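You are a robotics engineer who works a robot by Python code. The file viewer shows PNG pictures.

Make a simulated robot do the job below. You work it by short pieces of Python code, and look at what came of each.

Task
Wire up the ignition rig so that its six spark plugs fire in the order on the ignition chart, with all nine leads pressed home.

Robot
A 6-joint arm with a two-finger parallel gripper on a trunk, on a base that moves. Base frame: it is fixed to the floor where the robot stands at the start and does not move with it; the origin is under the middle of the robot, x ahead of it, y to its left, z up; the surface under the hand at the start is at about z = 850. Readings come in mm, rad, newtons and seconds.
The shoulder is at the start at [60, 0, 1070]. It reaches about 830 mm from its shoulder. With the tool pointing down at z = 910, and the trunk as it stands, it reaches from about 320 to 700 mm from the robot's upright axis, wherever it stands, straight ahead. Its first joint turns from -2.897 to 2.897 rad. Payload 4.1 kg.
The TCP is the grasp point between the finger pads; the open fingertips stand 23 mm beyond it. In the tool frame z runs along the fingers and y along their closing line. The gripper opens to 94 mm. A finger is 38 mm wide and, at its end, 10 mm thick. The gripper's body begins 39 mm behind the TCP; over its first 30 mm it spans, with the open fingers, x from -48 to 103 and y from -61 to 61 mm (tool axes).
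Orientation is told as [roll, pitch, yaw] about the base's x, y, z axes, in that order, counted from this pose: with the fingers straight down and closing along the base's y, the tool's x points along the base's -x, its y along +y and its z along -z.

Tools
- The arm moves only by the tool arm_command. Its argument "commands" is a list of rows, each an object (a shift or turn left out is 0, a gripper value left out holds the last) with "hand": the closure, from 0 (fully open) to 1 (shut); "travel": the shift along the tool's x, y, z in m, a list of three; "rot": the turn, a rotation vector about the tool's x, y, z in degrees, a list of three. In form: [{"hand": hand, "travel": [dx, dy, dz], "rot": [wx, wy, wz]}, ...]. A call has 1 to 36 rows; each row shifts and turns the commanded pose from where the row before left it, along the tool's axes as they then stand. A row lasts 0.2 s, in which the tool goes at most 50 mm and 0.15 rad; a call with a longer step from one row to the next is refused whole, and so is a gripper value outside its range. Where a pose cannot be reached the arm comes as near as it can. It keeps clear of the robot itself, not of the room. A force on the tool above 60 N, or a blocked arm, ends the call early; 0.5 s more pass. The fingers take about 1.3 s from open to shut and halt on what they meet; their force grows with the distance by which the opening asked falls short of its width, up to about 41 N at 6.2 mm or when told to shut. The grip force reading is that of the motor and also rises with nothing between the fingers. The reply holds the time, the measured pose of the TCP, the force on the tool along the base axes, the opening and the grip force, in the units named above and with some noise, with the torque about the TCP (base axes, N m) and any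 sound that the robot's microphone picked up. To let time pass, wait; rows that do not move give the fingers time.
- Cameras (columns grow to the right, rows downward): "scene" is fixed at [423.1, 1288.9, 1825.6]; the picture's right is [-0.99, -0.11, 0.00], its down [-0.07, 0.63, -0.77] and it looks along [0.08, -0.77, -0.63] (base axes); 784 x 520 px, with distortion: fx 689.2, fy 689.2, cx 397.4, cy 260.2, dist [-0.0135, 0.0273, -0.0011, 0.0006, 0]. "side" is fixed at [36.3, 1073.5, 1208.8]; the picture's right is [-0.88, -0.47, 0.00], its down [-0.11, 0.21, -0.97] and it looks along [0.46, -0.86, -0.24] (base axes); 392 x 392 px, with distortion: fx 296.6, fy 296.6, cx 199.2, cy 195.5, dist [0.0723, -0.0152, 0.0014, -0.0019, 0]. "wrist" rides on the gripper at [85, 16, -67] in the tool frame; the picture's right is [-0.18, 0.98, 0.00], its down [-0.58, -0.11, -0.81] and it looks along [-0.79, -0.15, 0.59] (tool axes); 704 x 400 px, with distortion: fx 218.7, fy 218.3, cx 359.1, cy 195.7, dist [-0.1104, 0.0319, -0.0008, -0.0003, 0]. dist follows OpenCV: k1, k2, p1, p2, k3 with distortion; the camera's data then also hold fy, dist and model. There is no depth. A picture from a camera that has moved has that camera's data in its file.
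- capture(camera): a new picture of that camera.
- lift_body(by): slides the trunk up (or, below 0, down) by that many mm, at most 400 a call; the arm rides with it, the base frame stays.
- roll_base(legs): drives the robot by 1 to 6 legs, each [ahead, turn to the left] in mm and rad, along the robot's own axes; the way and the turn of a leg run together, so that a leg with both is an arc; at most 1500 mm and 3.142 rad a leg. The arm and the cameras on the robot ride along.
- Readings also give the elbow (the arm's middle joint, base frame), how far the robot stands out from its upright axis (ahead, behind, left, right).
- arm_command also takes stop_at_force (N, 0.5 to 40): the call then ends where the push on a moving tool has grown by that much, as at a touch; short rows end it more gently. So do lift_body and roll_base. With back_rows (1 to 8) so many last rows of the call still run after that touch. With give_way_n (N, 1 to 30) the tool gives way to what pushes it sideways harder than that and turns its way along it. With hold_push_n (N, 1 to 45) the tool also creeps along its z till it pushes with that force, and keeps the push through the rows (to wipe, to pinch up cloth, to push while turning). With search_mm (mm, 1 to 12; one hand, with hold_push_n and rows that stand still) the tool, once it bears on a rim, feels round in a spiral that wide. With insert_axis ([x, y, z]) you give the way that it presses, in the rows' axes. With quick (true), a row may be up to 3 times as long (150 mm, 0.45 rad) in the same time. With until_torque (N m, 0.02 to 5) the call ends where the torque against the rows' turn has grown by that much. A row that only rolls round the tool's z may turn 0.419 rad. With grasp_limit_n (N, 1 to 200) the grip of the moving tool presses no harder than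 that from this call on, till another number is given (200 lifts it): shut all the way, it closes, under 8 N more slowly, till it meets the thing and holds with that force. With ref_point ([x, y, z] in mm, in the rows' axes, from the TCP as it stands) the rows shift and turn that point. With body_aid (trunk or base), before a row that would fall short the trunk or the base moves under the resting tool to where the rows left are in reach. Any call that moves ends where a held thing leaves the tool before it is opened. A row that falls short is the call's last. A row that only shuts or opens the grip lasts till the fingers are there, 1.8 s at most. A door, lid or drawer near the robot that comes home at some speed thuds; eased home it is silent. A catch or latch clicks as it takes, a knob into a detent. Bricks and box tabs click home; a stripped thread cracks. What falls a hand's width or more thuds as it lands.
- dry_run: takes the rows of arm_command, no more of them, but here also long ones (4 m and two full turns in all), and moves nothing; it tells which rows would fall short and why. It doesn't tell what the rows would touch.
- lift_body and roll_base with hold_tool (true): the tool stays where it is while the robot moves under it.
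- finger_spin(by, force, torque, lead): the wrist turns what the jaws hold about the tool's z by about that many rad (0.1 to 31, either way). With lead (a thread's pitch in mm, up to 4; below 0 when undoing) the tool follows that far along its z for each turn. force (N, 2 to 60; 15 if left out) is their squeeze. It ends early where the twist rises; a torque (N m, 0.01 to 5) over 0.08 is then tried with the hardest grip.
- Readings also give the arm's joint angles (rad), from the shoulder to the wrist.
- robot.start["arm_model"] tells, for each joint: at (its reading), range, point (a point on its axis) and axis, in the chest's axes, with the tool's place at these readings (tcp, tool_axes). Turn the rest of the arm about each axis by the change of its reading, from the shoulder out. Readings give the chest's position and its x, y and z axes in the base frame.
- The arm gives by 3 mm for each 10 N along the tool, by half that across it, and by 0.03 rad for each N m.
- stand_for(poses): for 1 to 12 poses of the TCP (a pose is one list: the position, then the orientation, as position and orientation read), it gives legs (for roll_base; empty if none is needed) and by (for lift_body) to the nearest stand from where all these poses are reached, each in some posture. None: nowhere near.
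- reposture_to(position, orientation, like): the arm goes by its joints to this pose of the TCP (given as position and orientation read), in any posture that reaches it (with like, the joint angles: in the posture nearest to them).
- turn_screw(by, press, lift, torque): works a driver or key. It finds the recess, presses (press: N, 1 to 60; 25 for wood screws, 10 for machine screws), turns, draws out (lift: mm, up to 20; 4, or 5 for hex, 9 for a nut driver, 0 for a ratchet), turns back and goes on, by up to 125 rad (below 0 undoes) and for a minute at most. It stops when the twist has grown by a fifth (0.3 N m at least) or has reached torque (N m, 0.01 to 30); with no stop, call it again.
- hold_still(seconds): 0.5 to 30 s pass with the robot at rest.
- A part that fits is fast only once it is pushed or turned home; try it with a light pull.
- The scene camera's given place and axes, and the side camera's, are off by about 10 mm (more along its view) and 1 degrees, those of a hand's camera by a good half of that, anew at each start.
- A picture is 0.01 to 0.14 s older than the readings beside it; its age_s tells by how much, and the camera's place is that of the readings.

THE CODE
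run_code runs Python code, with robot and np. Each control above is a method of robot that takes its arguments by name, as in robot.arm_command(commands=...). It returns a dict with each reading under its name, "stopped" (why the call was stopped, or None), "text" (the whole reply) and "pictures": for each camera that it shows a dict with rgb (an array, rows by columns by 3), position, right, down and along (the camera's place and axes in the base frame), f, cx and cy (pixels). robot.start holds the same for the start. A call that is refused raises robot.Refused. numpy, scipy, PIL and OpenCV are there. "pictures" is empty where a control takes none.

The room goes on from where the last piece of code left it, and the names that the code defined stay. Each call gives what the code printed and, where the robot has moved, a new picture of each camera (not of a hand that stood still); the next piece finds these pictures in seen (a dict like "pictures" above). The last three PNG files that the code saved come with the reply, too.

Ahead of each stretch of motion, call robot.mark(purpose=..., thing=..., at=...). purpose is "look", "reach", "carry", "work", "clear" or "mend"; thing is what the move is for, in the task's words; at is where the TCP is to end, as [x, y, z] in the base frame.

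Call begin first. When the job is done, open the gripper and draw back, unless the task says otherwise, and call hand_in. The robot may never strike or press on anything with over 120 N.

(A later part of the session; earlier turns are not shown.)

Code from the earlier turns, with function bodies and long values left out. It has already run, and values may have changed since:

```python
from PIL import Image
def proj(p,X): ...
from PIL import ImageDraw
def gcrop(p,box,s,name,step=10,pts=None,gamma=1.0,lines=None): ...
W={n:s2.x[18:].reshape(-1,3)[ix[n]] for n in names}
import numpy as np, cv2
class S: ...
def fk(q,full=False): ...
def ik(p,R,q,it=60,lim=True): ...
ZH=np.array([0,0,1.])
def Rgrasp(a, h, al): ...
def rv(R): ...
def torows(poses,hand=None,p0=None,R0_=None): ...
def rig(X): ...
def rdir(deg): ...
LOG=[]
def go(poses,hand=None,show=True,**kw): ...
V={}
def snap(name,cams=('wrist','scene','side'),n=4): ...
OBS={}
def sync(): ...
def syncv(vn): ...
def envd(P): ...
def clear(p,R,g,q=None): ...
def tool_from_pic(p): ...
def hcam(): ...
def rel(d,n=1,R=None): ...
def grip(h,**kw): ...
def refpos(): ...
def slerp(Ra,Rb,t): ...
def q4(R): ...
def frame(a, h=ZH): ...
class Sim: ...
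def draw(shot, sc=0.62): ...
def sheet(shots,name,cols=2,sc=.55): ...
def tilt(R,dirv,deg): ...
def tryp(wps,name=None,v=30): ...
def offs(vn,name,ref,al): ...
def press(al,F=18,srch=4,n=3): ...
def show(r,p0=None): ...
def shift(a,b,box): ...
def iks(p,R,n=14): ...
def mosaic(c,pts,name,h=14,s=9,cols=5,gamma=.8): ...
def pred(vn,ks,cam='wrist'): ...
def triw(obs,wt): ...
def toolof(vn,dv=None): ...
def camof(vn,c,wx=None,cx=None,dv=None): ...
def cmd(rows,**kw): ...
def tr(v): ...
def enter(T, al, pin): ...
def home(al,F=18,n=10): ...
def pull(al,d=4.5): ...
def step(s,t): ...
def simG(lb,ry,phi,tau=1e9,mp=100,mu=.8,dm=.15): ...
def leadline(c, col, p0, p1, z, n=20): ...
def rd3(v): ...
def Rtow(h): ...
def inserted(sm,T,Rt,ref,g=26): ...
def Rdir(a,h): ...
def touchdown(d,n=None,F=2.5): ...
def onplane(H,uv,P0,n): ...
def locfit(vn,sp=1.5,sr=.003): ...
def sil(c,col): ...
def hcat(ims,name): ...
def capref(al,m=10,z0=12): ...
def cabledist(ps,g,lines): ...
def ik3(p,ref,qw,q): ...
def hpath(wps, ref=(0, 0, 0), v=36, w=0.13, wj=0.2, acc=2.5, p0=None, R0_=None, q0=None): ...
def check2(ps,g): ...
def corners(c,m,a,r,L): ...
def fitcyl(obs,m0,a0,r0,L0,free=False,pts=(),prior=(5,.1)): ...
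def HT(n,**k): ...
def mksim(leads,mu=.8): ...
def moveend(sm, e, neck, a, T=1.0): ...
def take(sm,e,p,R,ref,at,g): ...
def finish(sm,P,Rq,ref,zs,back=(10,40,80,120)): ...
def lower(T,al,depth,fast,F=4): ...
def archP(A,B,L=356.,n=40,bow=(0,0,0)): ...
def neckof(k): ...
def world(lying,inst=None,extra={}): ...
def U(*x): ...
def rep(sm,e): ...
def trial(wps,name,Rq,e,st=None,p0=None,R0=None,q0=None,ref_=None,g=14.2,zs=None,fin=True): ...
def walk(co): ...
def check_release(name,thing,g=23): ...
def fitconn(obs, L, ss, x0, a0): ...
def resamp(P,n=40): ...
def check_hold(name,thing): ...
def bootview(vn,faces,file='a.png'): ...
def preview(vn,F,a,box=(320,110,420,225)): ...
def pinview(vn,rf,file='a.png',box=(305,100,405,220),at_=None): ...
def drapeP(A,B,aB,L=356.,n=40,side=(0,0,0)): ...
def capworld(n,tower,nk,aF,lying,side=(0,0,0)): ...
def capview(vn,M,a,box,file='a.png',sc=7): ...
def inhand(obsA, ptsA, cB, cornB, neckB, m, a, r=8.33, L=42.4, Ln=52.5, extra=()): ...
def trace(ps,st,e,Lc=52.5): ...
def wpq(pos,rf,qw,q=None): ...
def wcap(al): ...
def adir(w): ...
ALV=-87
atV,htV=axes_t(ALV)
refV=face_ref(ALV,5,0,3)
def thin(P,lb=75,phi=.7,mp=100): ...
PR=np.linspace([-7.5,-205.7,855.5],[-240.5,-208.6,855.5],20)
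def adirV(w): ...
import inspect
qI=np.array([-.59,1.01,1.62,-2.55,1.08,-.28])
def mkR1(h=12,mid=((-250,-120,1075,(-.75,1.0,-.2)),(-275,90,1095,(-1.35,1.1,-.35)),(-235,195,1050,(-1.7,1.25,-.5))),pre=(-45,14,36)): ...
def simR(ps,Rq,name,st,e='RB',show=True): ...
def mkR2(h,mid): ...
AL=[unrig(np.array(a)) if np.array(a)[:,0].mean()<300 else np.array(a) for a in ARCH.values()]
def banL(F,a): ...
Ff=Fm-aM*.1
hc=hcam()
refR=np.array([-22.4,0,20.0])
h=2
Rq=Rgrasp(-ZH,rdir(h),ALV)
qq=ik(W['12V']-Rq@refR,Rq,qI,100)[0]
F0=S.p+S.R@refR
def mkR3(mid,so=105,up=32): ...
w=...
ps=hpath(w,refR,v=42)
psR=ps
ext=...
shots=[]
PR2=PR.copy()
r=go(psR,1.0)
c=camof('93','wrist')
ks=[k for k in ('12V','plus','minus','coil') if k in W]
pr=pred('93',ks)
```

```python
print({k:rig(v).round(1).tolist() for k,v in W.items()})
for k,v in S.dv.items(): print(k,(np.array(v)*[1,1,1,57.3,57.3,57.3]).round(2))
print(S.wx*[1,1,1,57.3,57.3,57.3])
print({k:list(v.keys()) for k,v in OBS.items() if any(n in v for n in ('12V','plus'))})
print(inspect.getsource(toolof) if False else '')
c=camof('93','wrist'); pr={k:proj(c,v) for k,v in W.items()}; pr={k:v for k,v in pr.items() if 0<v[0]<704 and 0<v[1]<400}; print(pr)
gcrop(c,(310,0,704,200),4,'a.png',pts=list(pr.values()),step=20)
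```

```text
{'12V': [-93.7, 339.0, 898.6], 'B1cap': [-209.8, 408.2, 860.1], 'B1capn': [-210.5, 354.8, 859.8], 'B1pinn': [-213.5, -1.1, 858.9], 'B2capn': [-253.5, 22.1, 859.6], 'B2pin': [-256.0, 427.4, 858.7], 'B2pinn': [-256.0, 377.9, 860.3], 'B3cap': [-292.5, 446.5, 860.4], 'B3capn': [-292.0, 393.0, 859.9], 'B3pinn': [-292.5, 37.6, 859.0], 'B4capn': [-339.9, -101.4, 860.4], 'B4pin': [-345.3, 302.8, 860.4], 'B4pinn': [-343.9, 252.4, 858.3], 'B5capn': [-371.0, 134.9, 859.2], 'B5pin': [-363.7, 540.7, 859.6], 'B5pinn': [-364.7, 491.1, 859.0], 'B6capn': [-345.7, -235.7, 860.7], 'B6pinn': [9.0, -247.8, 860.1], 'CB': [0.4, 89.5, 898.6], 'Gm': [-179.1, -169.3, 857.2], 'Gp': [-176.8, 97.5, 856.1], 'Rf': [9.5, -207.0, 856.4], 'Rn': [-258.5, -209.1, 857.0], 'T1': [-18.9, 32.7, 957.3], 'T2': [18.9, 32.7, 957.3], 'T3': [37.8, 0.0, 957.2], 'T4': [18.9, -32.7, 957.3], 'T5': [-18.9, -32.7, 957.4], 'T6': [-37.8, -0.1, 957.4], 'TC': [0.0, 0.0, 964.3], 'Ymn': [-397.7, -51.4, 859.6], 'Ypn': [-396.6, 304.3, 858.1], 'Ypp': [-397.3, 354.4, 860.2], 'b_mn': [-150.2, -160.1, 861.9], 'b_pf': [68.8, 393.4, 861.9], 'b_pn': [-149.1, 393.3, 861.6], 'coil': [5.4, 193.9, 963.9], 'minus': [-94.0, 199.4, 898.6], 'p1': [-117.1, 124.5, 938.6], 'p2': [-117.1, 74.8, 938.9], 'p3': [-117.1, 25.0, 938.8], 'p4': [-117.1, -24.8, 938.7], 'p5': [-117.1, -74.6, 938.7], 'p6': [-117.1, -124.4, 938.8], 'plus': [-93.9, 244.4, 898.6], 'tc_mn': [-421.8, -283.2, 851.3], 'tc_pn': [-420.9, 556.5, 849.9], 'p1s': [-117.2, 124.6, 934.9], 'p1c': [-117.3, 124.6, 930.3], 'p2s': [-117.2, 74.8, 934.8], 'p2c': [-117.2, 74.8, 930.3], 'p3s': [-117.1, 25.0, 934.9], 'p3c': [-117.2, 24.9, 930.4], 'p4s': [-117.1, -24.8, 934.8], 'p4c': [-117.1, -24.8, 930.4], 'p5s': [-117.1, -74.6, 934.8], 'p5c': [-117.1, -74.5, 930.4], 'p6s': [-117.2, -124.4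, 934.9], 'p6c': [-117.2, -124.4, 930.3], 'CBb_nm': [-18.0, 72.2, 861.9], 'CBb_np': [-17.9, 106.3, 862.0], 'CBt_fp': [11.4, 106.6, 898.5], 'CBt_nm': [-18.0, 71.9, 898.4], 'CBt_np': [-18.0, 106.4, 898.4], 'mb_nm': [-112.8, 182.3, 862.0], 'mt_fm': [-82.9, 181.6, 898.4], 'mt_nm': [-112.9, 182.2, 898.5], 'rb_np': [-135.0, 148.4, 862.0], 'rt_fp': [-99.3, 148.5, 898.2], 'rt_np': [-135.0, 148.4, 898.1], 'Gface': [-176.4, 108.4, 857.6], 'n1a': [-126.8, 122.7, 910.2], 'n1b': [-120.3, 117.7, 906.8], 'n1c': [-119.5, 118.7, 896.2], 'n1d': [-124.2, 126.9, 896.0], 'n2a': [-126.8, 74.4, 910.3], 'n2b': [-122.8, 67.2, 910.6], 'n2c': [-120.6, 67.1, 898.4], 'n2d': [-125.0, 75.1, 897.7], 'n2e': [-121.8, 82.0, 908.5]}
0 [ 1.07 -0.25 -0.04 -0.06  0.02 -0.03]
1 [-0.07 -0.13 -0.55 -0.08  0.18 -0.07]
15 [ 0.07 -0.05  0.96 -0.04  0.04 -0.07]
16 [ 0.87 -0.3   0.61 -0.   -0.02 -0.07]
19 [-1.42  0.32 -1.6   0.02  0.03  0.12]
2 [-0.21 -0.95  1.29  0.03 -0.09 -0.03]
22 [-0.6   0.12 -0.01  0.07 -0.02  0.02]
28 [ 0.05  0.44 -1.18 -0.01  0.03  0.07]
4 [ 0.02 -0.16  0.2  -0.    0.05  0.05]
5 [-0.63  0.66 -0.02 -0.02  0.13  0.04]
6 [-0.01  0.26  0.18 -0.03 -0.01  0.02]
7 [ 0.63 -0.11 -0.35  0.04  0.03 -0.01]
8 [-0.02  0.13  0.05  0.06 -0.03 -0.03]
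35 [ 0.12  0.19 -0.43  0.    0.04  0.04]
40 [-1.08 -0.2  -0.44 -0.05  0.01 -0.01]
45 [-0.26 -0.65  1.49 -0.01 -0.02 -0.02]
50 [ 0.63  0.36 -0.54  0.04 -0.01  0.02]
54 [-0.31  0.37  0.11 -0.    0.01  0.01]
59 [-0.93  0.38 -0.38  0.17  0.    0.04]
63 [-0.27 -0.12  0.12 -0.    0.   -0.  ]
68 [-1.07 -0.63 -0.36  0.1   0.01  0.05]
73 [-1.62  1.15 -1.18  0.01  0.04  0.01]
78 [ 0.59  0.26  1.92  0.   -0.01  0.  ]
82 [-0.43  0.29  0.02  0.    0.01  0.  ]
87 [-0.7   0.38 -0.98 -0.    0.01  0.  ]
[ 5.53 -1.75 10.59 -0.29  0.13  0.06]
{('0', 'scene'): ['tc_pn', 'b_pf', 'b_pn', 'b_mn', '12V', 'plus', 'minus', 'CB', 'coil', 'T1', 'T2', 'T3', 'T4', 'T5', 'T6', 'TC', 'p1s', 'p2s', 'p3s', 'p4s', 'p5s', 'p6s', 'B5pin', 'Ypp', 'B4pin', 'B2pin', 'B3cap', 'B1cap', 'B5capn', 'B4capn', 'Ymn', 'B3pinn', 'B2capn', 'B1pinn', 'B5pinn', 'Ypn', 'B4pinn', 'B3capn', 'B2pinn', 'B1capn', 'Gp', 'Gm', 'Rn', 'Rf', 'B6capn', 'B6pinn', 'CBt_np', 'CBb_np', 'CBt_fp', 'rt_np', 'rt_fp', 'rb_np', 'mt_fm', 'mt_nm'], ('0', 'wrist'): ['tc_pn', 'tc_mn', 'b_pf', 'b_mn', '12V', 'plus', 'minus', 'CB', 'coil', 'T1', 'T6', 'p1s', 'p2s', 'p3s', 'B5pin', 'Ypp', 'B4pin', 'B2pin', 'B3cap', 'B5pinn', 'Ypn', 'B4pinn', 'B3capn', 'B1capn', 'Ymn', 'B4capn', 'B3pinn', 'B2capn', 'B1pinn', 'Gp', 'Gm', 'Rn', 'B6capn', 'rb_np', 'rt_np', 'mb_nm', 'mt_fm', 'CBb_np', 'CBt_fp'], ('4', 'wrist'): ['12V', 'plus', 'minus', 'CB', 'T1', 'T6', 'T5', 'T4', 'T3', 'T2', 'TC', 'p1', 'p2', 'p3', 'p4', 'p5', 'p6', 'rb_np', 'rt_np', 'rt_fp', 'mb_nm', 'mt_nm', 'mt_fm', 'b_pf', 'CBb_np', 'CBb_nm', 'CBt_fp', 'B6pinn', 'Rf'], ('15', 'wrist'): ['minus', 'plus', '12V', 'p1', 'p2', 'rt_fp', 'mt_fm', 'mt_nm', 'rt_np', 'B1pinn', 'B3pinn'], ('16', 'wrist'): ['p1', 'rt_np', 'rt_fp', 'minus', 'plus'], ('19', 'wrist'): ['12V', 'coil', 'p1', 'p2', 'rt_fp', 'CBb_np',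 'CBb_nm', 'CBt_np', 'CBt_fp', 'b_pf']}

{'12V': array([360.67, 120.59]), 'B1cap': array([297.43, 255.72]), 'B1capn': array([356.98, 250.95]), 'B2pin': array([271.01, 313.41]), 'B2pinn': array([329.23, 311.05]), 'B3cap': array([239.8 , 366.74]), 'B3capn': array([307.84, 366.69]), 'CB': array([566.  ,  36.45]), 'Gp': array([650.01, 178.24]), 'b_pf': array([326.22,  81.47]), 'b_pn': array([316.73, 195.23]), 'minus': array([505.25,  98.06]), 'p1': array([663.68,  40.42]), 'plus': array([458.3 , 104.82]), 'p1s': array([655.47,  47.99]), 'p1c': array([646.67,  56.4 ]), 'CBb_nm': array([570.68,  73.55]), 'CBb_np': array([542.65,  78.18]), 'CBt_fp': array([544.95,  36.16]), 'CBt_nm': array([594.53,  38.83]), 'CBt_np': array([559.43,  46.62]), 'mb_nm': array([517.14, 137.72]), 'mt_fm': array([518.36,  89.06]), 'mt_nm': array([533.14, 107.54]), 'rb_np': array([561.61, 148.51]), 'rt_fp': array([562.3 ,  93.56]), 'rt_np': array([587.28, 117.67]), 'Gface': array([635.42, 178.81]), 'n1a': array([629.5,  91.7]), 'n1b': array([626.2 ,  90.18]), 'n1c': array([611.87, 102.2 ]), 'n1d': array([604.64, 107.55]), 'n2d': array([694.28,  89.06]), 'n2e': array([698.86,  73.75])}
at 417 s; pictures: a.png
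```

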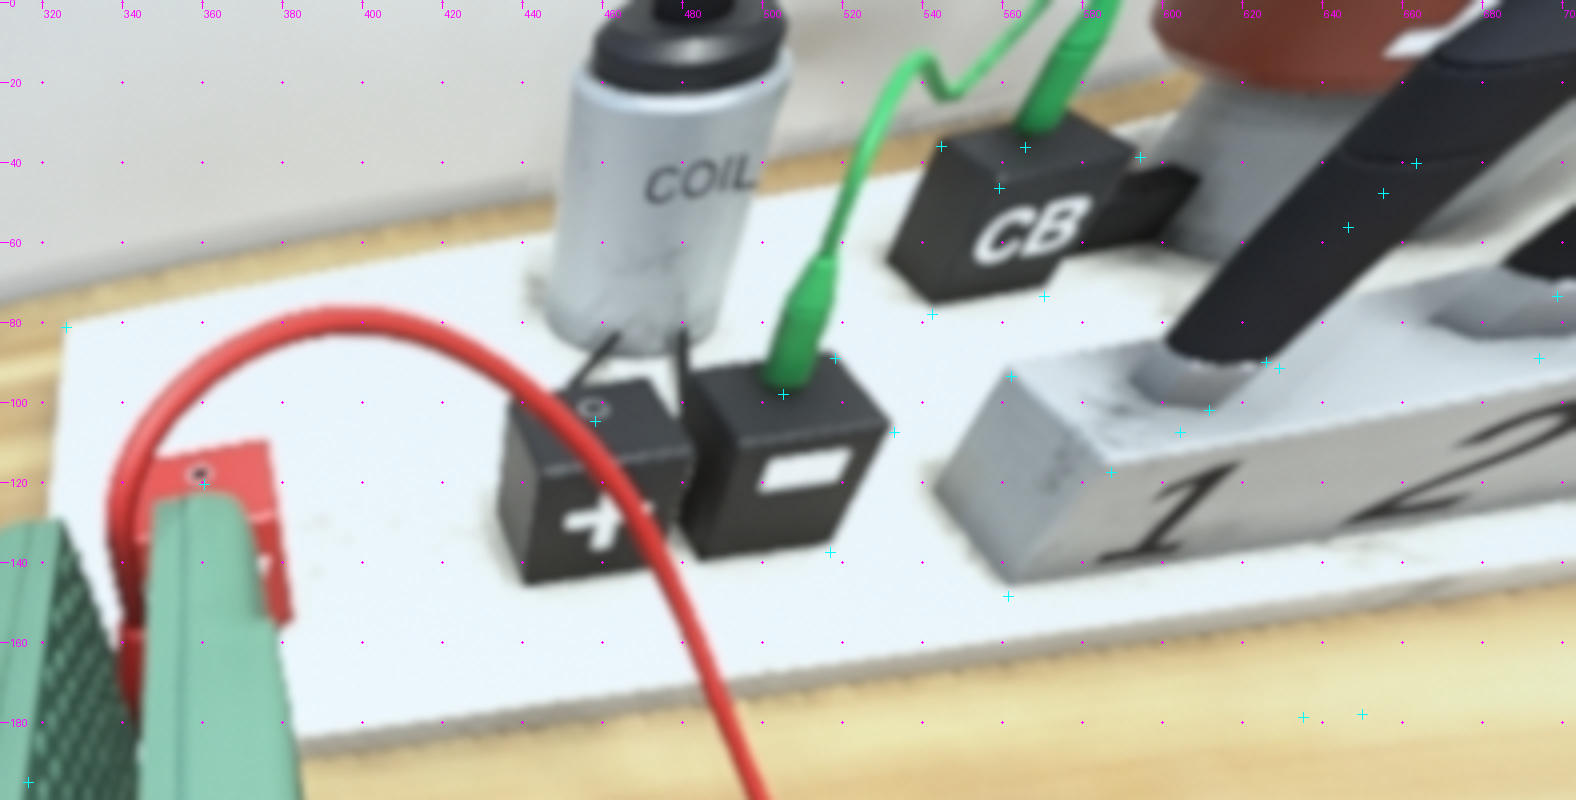

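```python
c=camof('93','wrist')
ks=['12V','plus','b_pf','CBb_nm','CBb_np','CBt_fp','CBt_nm','CBt_np','mb_nm','mt_fm','mt_nm','rb_np','rt_fp','rt_np']
ims=[]
for k in ks:
    u,v=np.round(proj(c,W[k])).astype(int); im=gcrop(c,(u-10,v-12,u+10,v+8),15,None,step=5,pts=[proj(c,W[k])],gamma=.7); ImageDraw.Draw(im).text((120,280),k,fill=(255,255,0)); ims.append(im)
o=Image.new('RGB',(1500,900))
for i,im in enumerate(ims): o.paste(im,((i%5)*300,(i//5)*300))
o.save('a.png'); print({k:proj(c,W[k]).round(1).tolist() for k in ks})
```

```text
{'12V': [360.7, 120.6], 'plus': [458.3, 104.8], 'b_pf': [326.2, 81.5], 'CBb_nm': [570.7, 73.6], 'CBb_np': [542.6, 78.2], 'CBt_fp': [544.9, 36.2], 'CBt_nm': [594.5, 38.8], 'CBt_np': [559.4, 46.6], 'mb_nm': [517.1, 137.7], 'mt_fm': [518.4, 89.1], 'mt_nm': [533.1, 107.5], 'rb_np': [561.6, 148.5], 'rt_fp': [562.3, 93.6], 'rt_np': [587.3, 117.7]}
at 417 s; pictures: a.png
```

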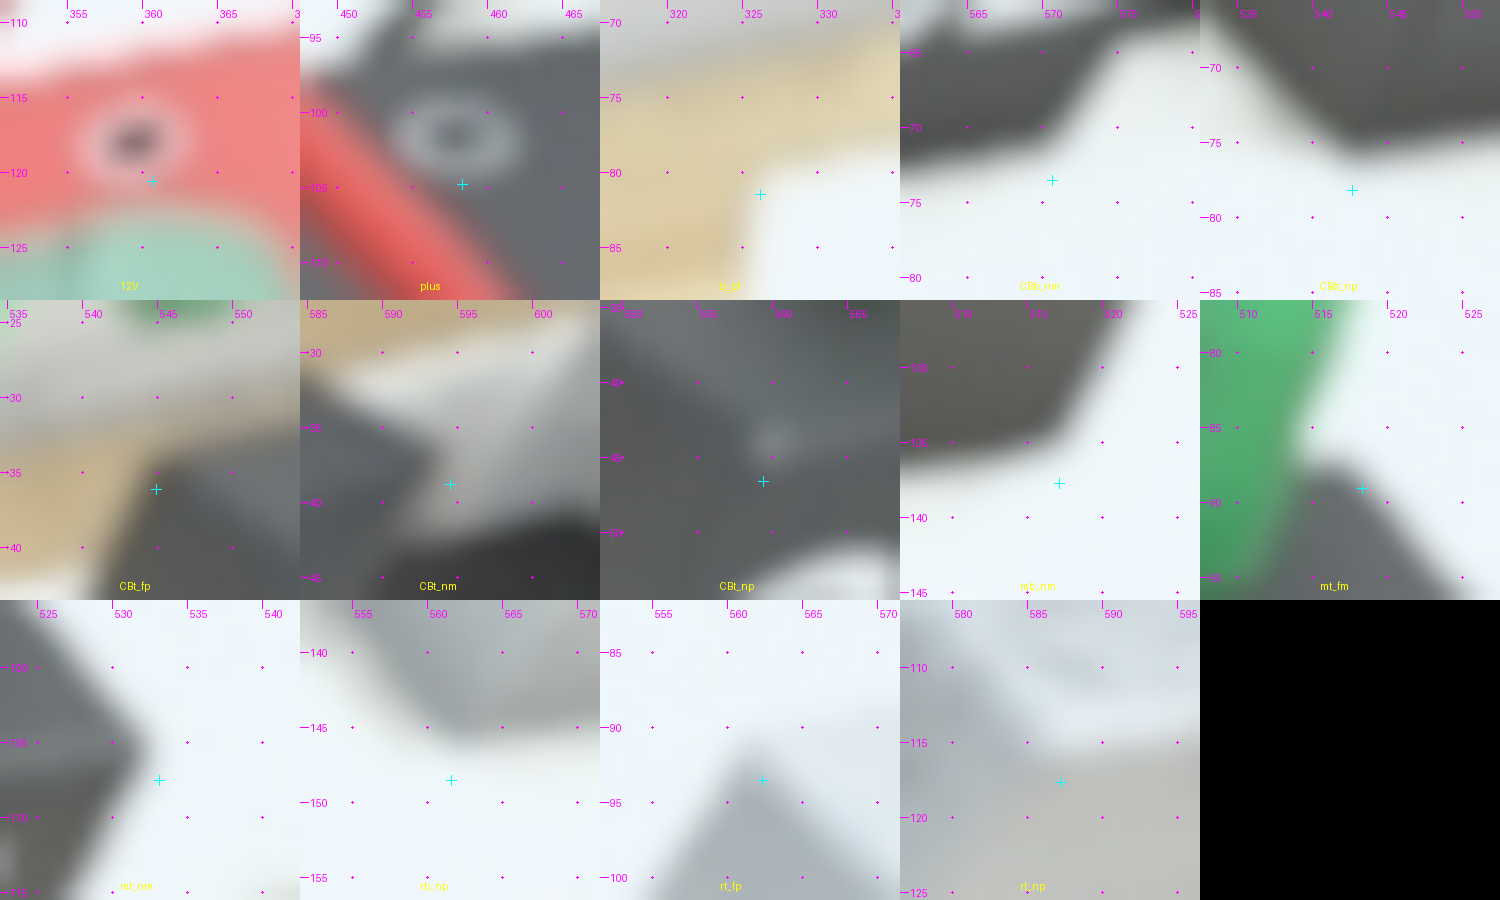

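```python
OBS[('93','wrist')]={'12V':(359.5,117.9,.3),'plus':(457.9,101.7,.4),'b_pf':(325.8,79.8,.5),'CBb_nm':(570.7,71.2,.5),'CBb_np':(542.4,75.7,.5),'CBt_fp':(544.5,34.2,.5),'CBt_nm':(594.3,36.5,.6),'CBt_np':(559.5,44.3,.7),'mb_nm':(517.0,135.0,.5),'mt_fm':(517.6,87.0,.6),'mt_nm':(532.6,105.1,.5),'rb_np':(561.3,146.0,.5),'rt_fp':(561.8,91.0,.6),'rt_np':(587.0,115.3,.7)}
for sp,sr in ((1.5,.003),(3,.002),(5,.01)):
    locfit('93',sp,sr); T=offs('93','12V',refR,ALV)
    p,R=toolof('93'); print('hole - face (rig)',S.Rr.T@(W['12V']-p-R@refR),' plug axis',S.Rr.T@R@atV)
print('by reading',S.Rr.T@(W['12V']-S.p-S.R@refR))
```

```text
dv [-1.63 -0.22 -1.92 -0.04  0.06  0.02] res [0.2, 0.1, -0.3, 0.5, -0.2, -0.1, -0.2, 0.3, -0.1, 0.4, 0.2, -0.3, 0.2, -0.2, -0.3, -0.1, -0.3, 0.4, 0.3, -0.5, 0.1, -0.3, -0.1, 0.1, 0.2, -0.2, 0.0, -0.6]
12V along 31.28  toward hand -105.42  y -1.04 | tool(fit)-reading [-1.63 -0.22 -1.92]
hole - face (rig) [105.32  -2.32 -31.52]  plug axis [-0. -0. -1.]
dv [-1.71 -0.25 -2.01 -0.04  0.02  0.03] res [0.2, 0.1, -0.3, 0.4, -0.2, -0.0, -0.2, 0.3, -0.1, 0.5, 0.2, -0.3, 0.2, -0.2, -0.3, -0.1, -0.3, 0.3, 0.3, -0.6, 0.1, -0.4, -0.0, 0.1, 0.2, -0.2, 0.0, -0.6]
12V along 31.27  toward hand -105.45  y -1.06 | tool(fit)-reading [-1.71 -0.25 -2.01]
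hole - face (rig) [105.38  -2.28 -31.45]  plug axis [-0. -0. -1.]
dv [-1.7  -0.25 -2.04 -0.05  0.04  0.04] res [0.2, 0.0, -0.3, 0.4, -0.2, -0.1, -0.2, 0.3, -0.1, 0.5, 0.2, -0.3, 0.3, -0.2, -0.3, -0.1, -0.4, 0.4, 0.3, -0.6, 0.1, -0.4, -0.1, 0.1, 0.2, -0.2, 0.0, -0.6]
12V along 31.21  toward hand -105.46  y -1.06 | tool(fit)-reading [-1.7  -0.25 -2.04]
hole - face (rig) [105.38  -2.28 -31.41]  plug axis [-0. -0. -1.]
by reading [103.73  -2.82 -33.46]
at 417 s; pictures: none, as the robot has not moved
```

```python
sync(); cor=-S.dv['93'][:3]
tg=W['12V']+cor
ps=hpath([(tg+rdir(h)*45+ZH*27,Rq,qq),(tg+ZH*19,Rq,qq)],refR,v=22,acc=2); check2(ps,9.1)
robot.mark(purpose='carry',thing='red lead, first plug to 12V',at=(tg-Rq@refR).tolist())
r=go(ps,1.0)
snap('94'); c=camof('94','wrist')
ks=['12V','plus','b_pf','CBb_nm','CBb_np','CBt_fp','CBt_nm','CBt_np','mb_nm','mt_fm','mt_nm','rb_np','rt_fp','rt_np']
def tiles(vn,ks,dv=None,file='a.png',g=.7):
    c=camof(vn,'wrist',dv=None if dv is None else {vn:dv}); ims=[]
    for k in ks:
        q_=proj(c,W[k]); u,v=np.round(q_).astype(int)
        if not(0<u<704 and 0<v<400): continue
        im=gcrop(c,(u-10,v-10,u+10,v+10),15,None,step=5,pts=[q_],gamma=g); ImageDraw.Draw(im).text((80,280),k+' %.1f %.1f'%tuple(q_),fill=(255,0,0)); ims.append(im)
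    o=Image.new('RGB',(1500,300*((len(ims)+4)//5)))
    for i,im in enumerate(ims): o.paste(im,((i%5)*300,(i//5)*300))
    o.save(file)
tiles('94',ks,S.dv['93'])
gcrop(V['94']['scene'],(290,280,440,380),8,'b.png',step=20)
gcrop(V['94']['side'],(100,190,220,260),10,'c.png',step=20)
```

```text
rows 7 err 0.0 limit margin 0.76 j6 1.09 1.24 end [-0.78  1.24  1.02 -1.93  1.09 -0.81] {'finger': (24.3, '12V', 6), 'body': (36.9, 'board', 6), 'cam': (125.6, '12V', 6), 'arm': (37.7, 'table', 6)}
t 419.1 p [649.5 381.  940.2] err [-1.92 -0.09 -2.85] [ 0.06  0.13 -0.05] F [-0.9 -0.1  0.2] M [0.0, 0.01, -0.01] gap 8.8 gf 40.9 q [-0.78  1.23  1.03 -1.93  1.1  -0.8 ] cz 1069.9 | None ["joints allow a turn about the tool's z of: [3.665, -2.094]"]
at 420 s; pictures: scene, wrist, side, a.png, b.png, c.png
```

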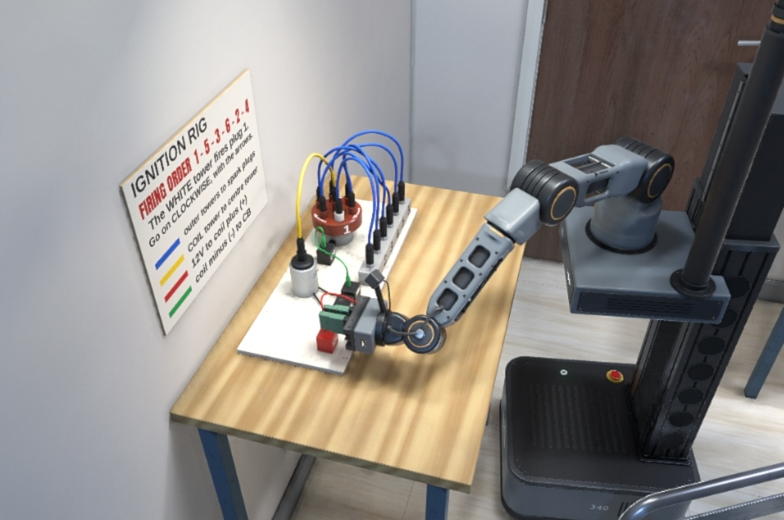

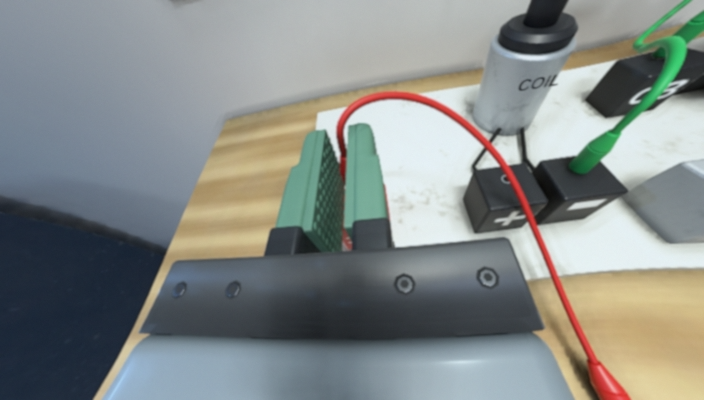

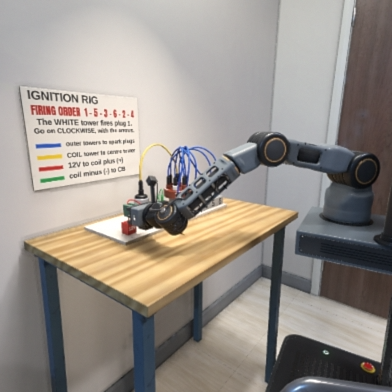

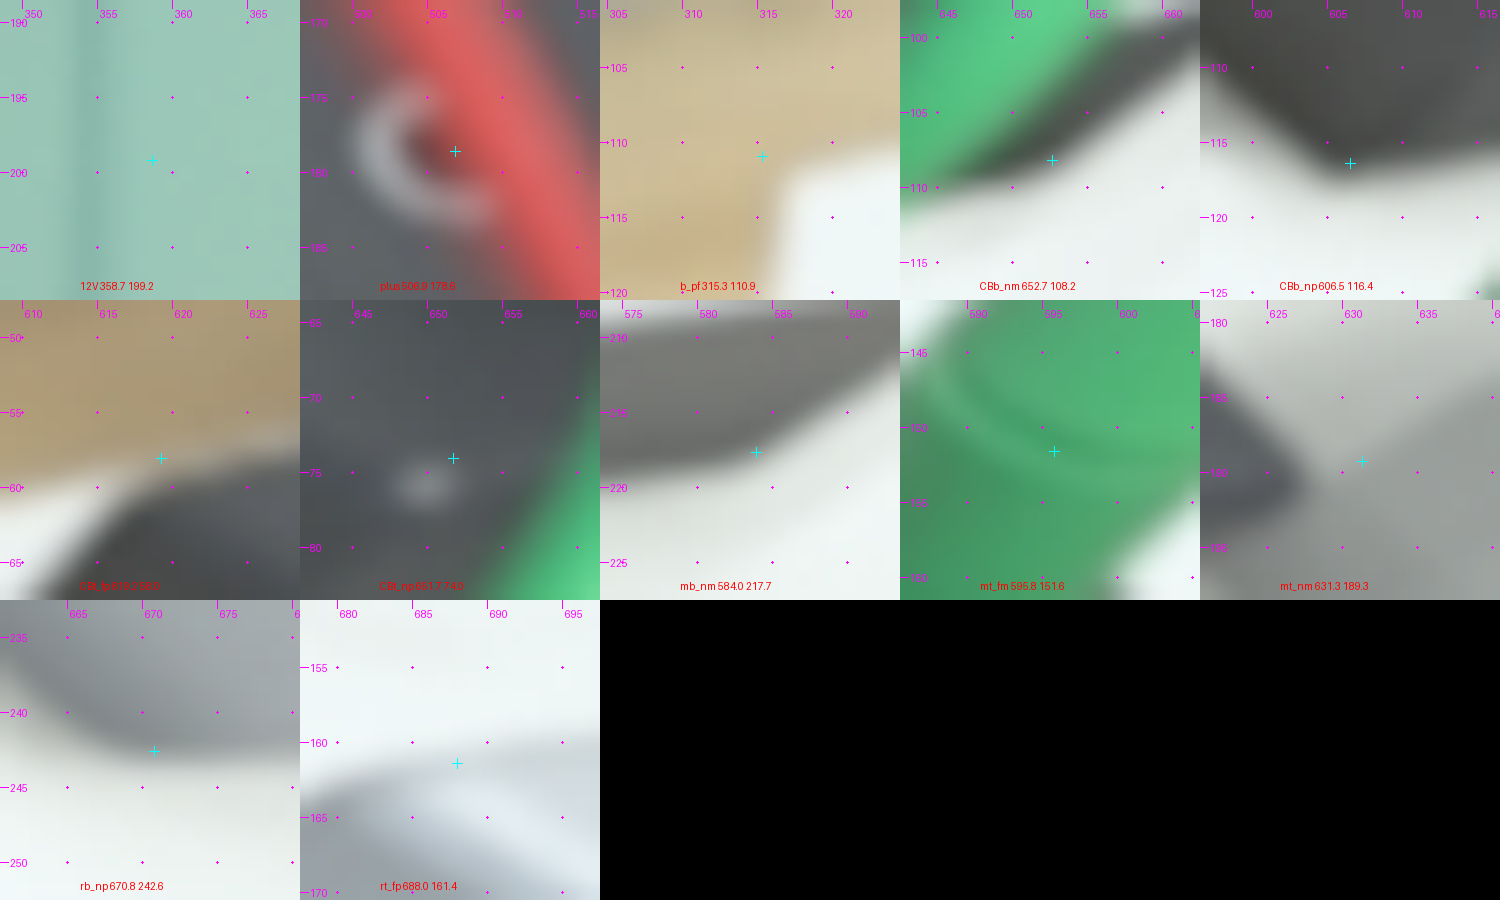

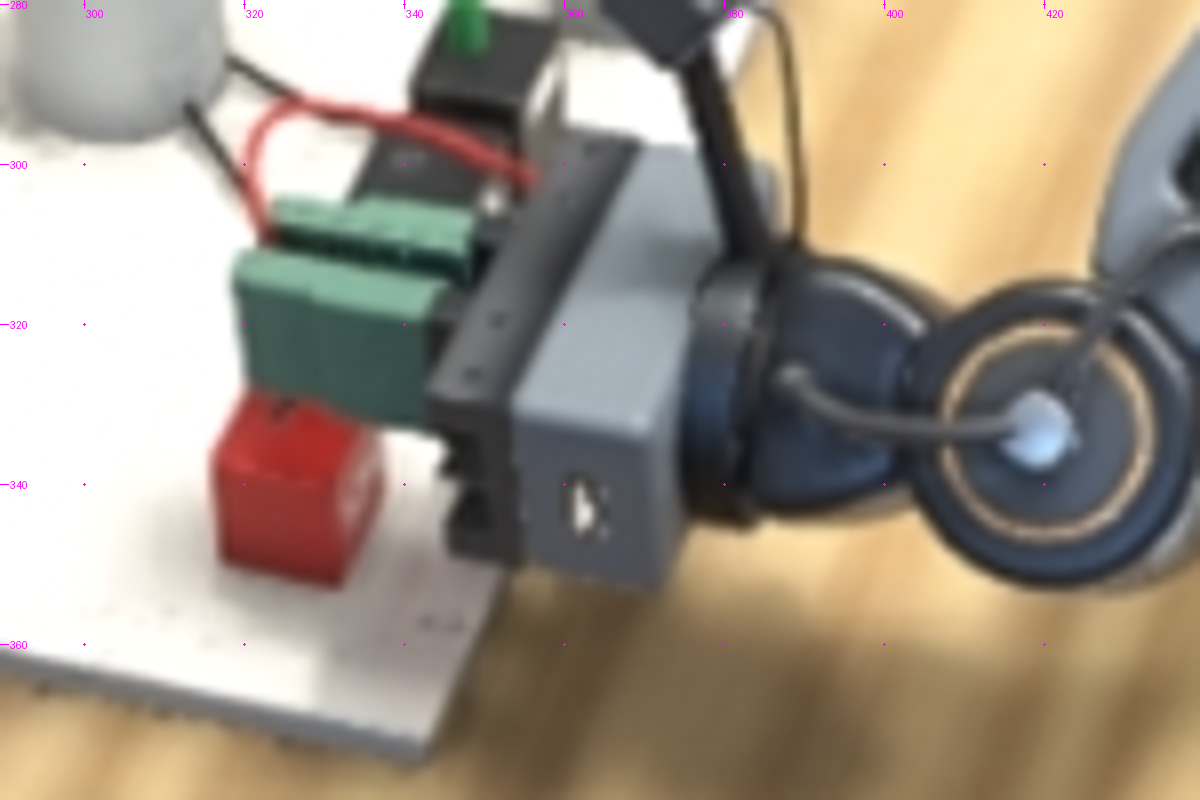

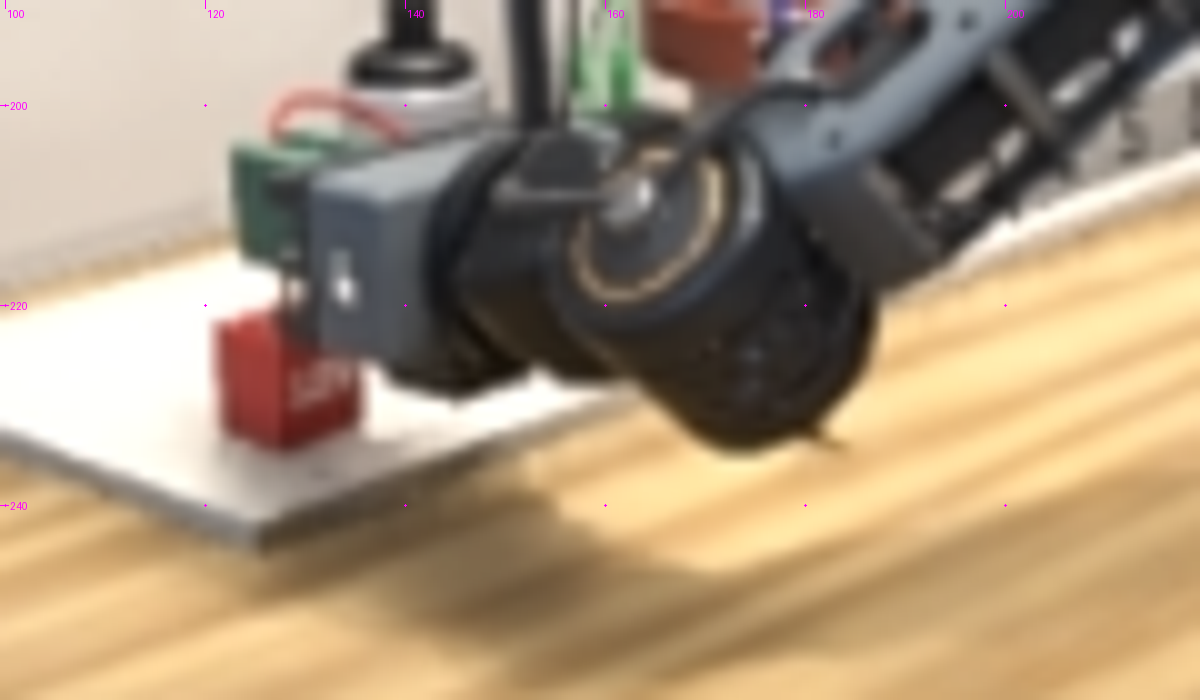

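```python
OBS[('94','wrist')]={'plus':(506.0,178.7,.5),'b_pf':(316.7,112.3,.5),'CBb_nm':(652,108.8,1),'CBb_np':(605.0,117.8,.7),'CBt_fp':(617,60.2,.8),'CBt_np':(650,76,.8),'mb_nm':(583.3,218.4,.8),'mt_nm':(628.6,190.6,.8),'rb_np':(668.8,243.5,1.2)}
for sp,sr in ((5,.01),(2,.003)):
    locfit('94',sp,sr); T=offs('94','12V',refR,ALV)
    p,R=toolof('94'); print('hole - face (rig)',S.Rr.T@(W['12V']-p-R@refR),' plug axis',S.Rr.T@R@atV)
print('by reading',S.Rr.T@(W['12V']-S.p-S.R@refR))
cs_=camof('94','scene'); tip=p+R@(refR+atV*11.3)
gcrop(cs_,(310,315,345,345),28,'a.png',step=5,pts=[proj(cs_,W['12V']),proj(cs_,tip)],gamma=.8)
c=camof('94','wrist'); gcrop(c,(320,150,410,260),9,'b.png',gamma=.8,lines=[proj(c,np.array([W['12V']+rd3([1,0,0])*a+rd3([0,1,0])*b for a,b in ((11.5,17.5),(11.5,-17.5),(-18.5,-17.5),(-18.5,17.5),(11.5,17.5))]))])
```

```text
dv [-2.74 -0.06 -0.47  0.03 -0.3   0.18] res [-0.1, 0.5, -0.1, -0.1, -0.6, 0.9, 0.7, -0.1, 0.6, -0.1, -0.5, 0.0, -0.4, -0.3, 0.3, -0.8, 0.0, -0.6]
12V along 17.77  toward hand -2.81  y -0.35 | tool(fit)-reading [-2.74 -0.06 -0.47]
hole - face (rig) [  2.86   0.3  -17.76]  plug axis [ 0.  0. -1.]
dv [-2.35  0.12 -0.25  0.04 -0.13  0.1 ] res [0.2, 0.7, -0.2, -0.2, -0.8, 0.7, 0.6, -0.3, 0.7, -0.3, -0.5, -0.1, -0.4, -0.3, 0.3, -0.6, -0.4, -0.8]
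12V along 17.93  toward hand -2.59  y -0.15 | tool(fit)-reading [-2.35  0.12 -0.25]
hole - face (rig) [  2.58   0.09 -17.93]  plug axis [-0.  0. -1.]
by reading [  0.3   -0.12 -18.14]
at 420 s; pictures: a.png, b.png
```

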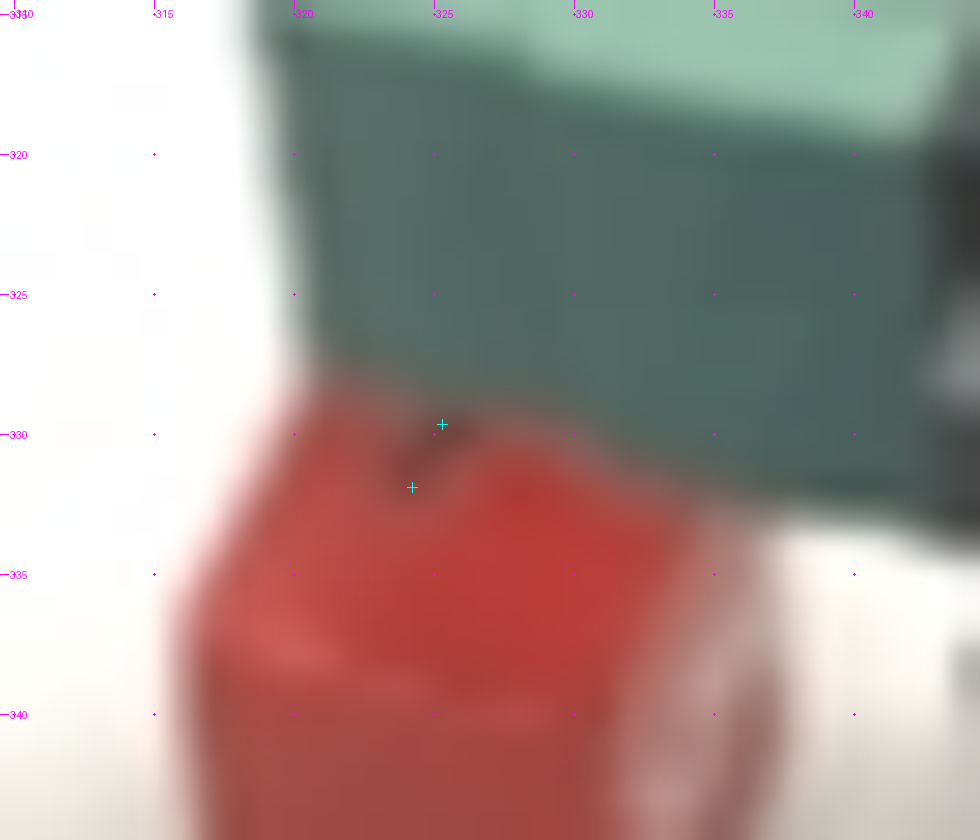

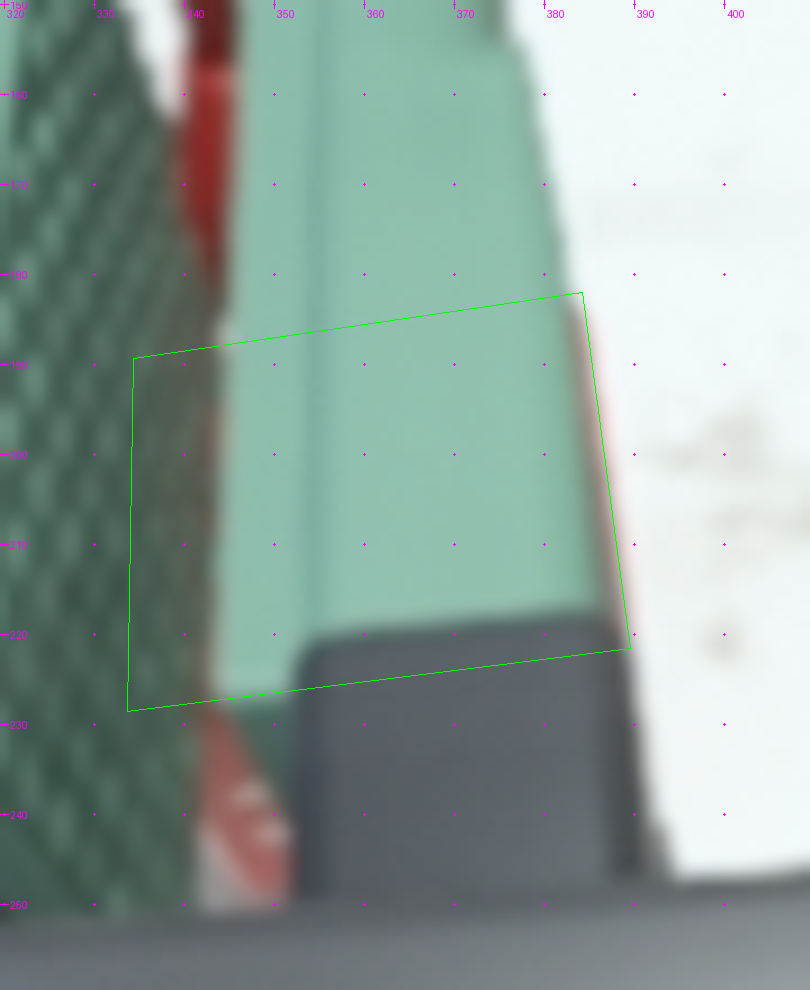

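```python
al=ALV
T=atV*17.9+htV*(-2.9)+np.array([0,-.2,0])
robot.mark(purpose='work',thing='red lead into 12V',at=(S.p+S.R@T).tolist())
r=enter(T,al,11.3)
```

```text
t 422.1 moved [ 2.71  0.76 -9.6 ] F [-3.35 -1.17  0.3 ] M [-0.05  0.1  -0.04] gap 8.8 ["stopped in row 8: the force on the tool changed by as much as was asked; the commanded pose now lies on the row's line, as far along as the tool got"]
left to home 8.3
at 422 s; pictures: scene, wrist, side
```

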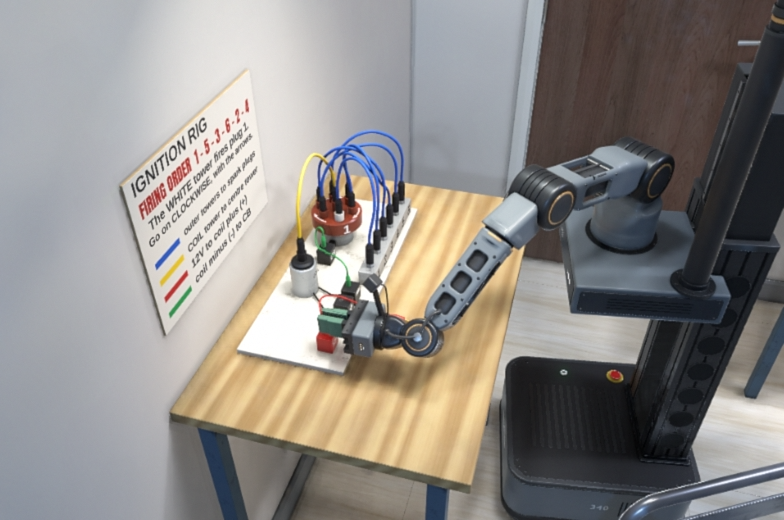

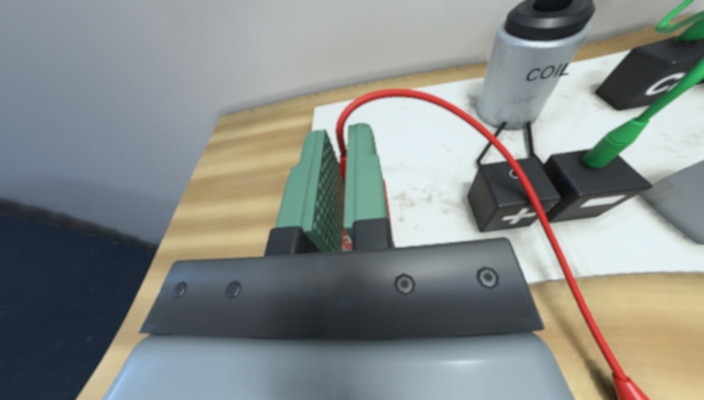

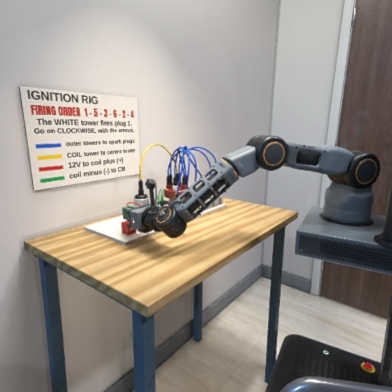

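```python
robot.mark(purpose='work',thing='red lead into 12V',at=(S.p-ZH*8.3).tolist())
r=press(al,F=22,srch=4)
```

```text
moved [-3.7  -0.92 -7.8 ] F [-3.24 -0.64  2.2 ] M [-0.04, 0.08, -0.06] gap 8.9 t 431.3
mean force: [-0.85, -0.76, 7.86]
joints allow a turn about the tool's z of: [3.665, -2.094]
the tool went since the first touch: [-3.1, 0.6, -7.8]
heard: snap
stopped in row 3: it sank and bears again, or is held from two sides; the commanded pose is now the measured one
at 431 s; pictures: scene, wrist, side
```

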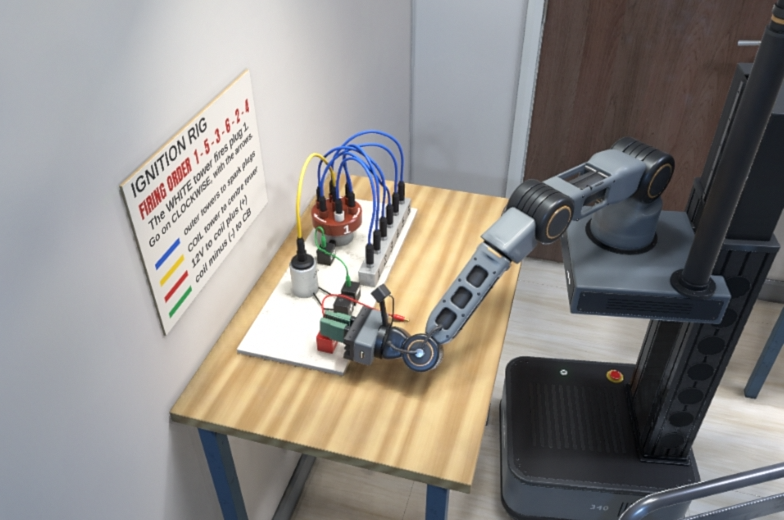

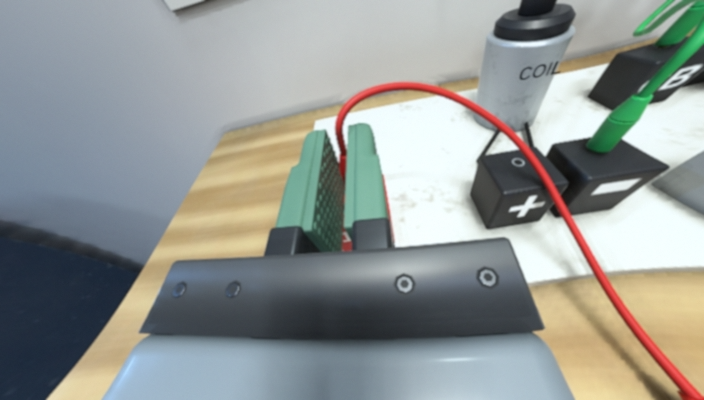

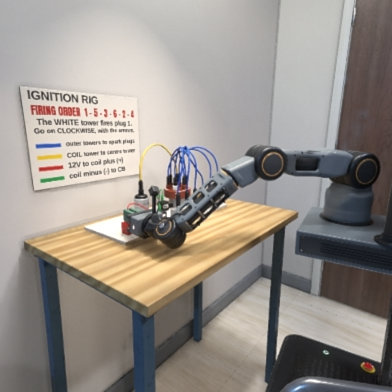

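```python
print(LOG[-1]['text'])
print('axis',S.Rr.T@S.R@atV,'rot',np.degrees(S.Rr.T@rv(S.R@Rq.T)),'q',S.q,clear(S.p,S.R,9,S.q))
_,_,ax,pt=fk(S.q,True); print('wrist centre',rig(pt[4]),'axis',S.Rr.T@ax[4])
snap('95')
gcrop(V['95']['scene'],(290,280,460,390),8,'b.png',step=20)
gcrop(V['95']['side'],(100,190,220,265),11,'c.png',step=20)
hc=hcam(); hc['rgb']=V['95']['wrist']['rgb']
a=gcrop(hc,(310,110,400,260),6,None,gamma=.7,lines=[proj(hc,L) for L in banL(refR,atV)]); hc['rgb']=V['94']['wrist']['rgb']; b=gcrop(hc,(310,110,400,260),6,None,gamma=.7); hcat([b,a],'a.png')
```

```text
t: 431.3
position: [648.5, 381.0, 922.8]
orientation: [-2.932, 1.502, -0.018]
wrist_force: [-3.3, -0.1, 2.2]
mean force: [-0.85, -0.76, 7.86]
moment: [-0.04, 0.08, -0.06]
finger_gap: 8.9
gripper_force: 40.9
joint angles: [-0.789, 1.356, 0.0, 0.918, -2.0, 1.206, -0.756]
elbow: [278.5, 223.9, 1098.7]
joints allow a turn about the tool's z of: [3.665, -2.094]
the tool went since the first touch: [-3.1, 0.6, -7.8]
trunk travel left (down, up): [-500.0, 90.0]
robot x, y, heading: [-0.1, -2.7, -0.0]
stands out: [677.0, 255.0, 481.0, 268.0]
chest position: [-0.2, -0.7, 1068.8]
chest axes: [[1.0, 0.0019, 0.0005], [-0.0019, 1.0, 0.0], [-0.0005, 0.0, 1.0]]
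heard: snap
stopped in row 3: it sank and bears again, or is held from two sides; the commanded pose is now the measured one
axis [ 0.12  0.01 -0.99] rot [ 0.49 -6.89 -1.56] q [-0.79  1.36  0.92 -2.    1.21 -0.76] [(5.2, 'finger', '12V'), (11.7, 'body', 'board'), (95.4, 'cam', 'table'), (-3.6, 'arm', 'table')]
wrist centre [-289.49  350.78  910.19] axis [ 0.   -0.72 -0.69]
at 431 s; pictures: b.png, c.png, a.png
```

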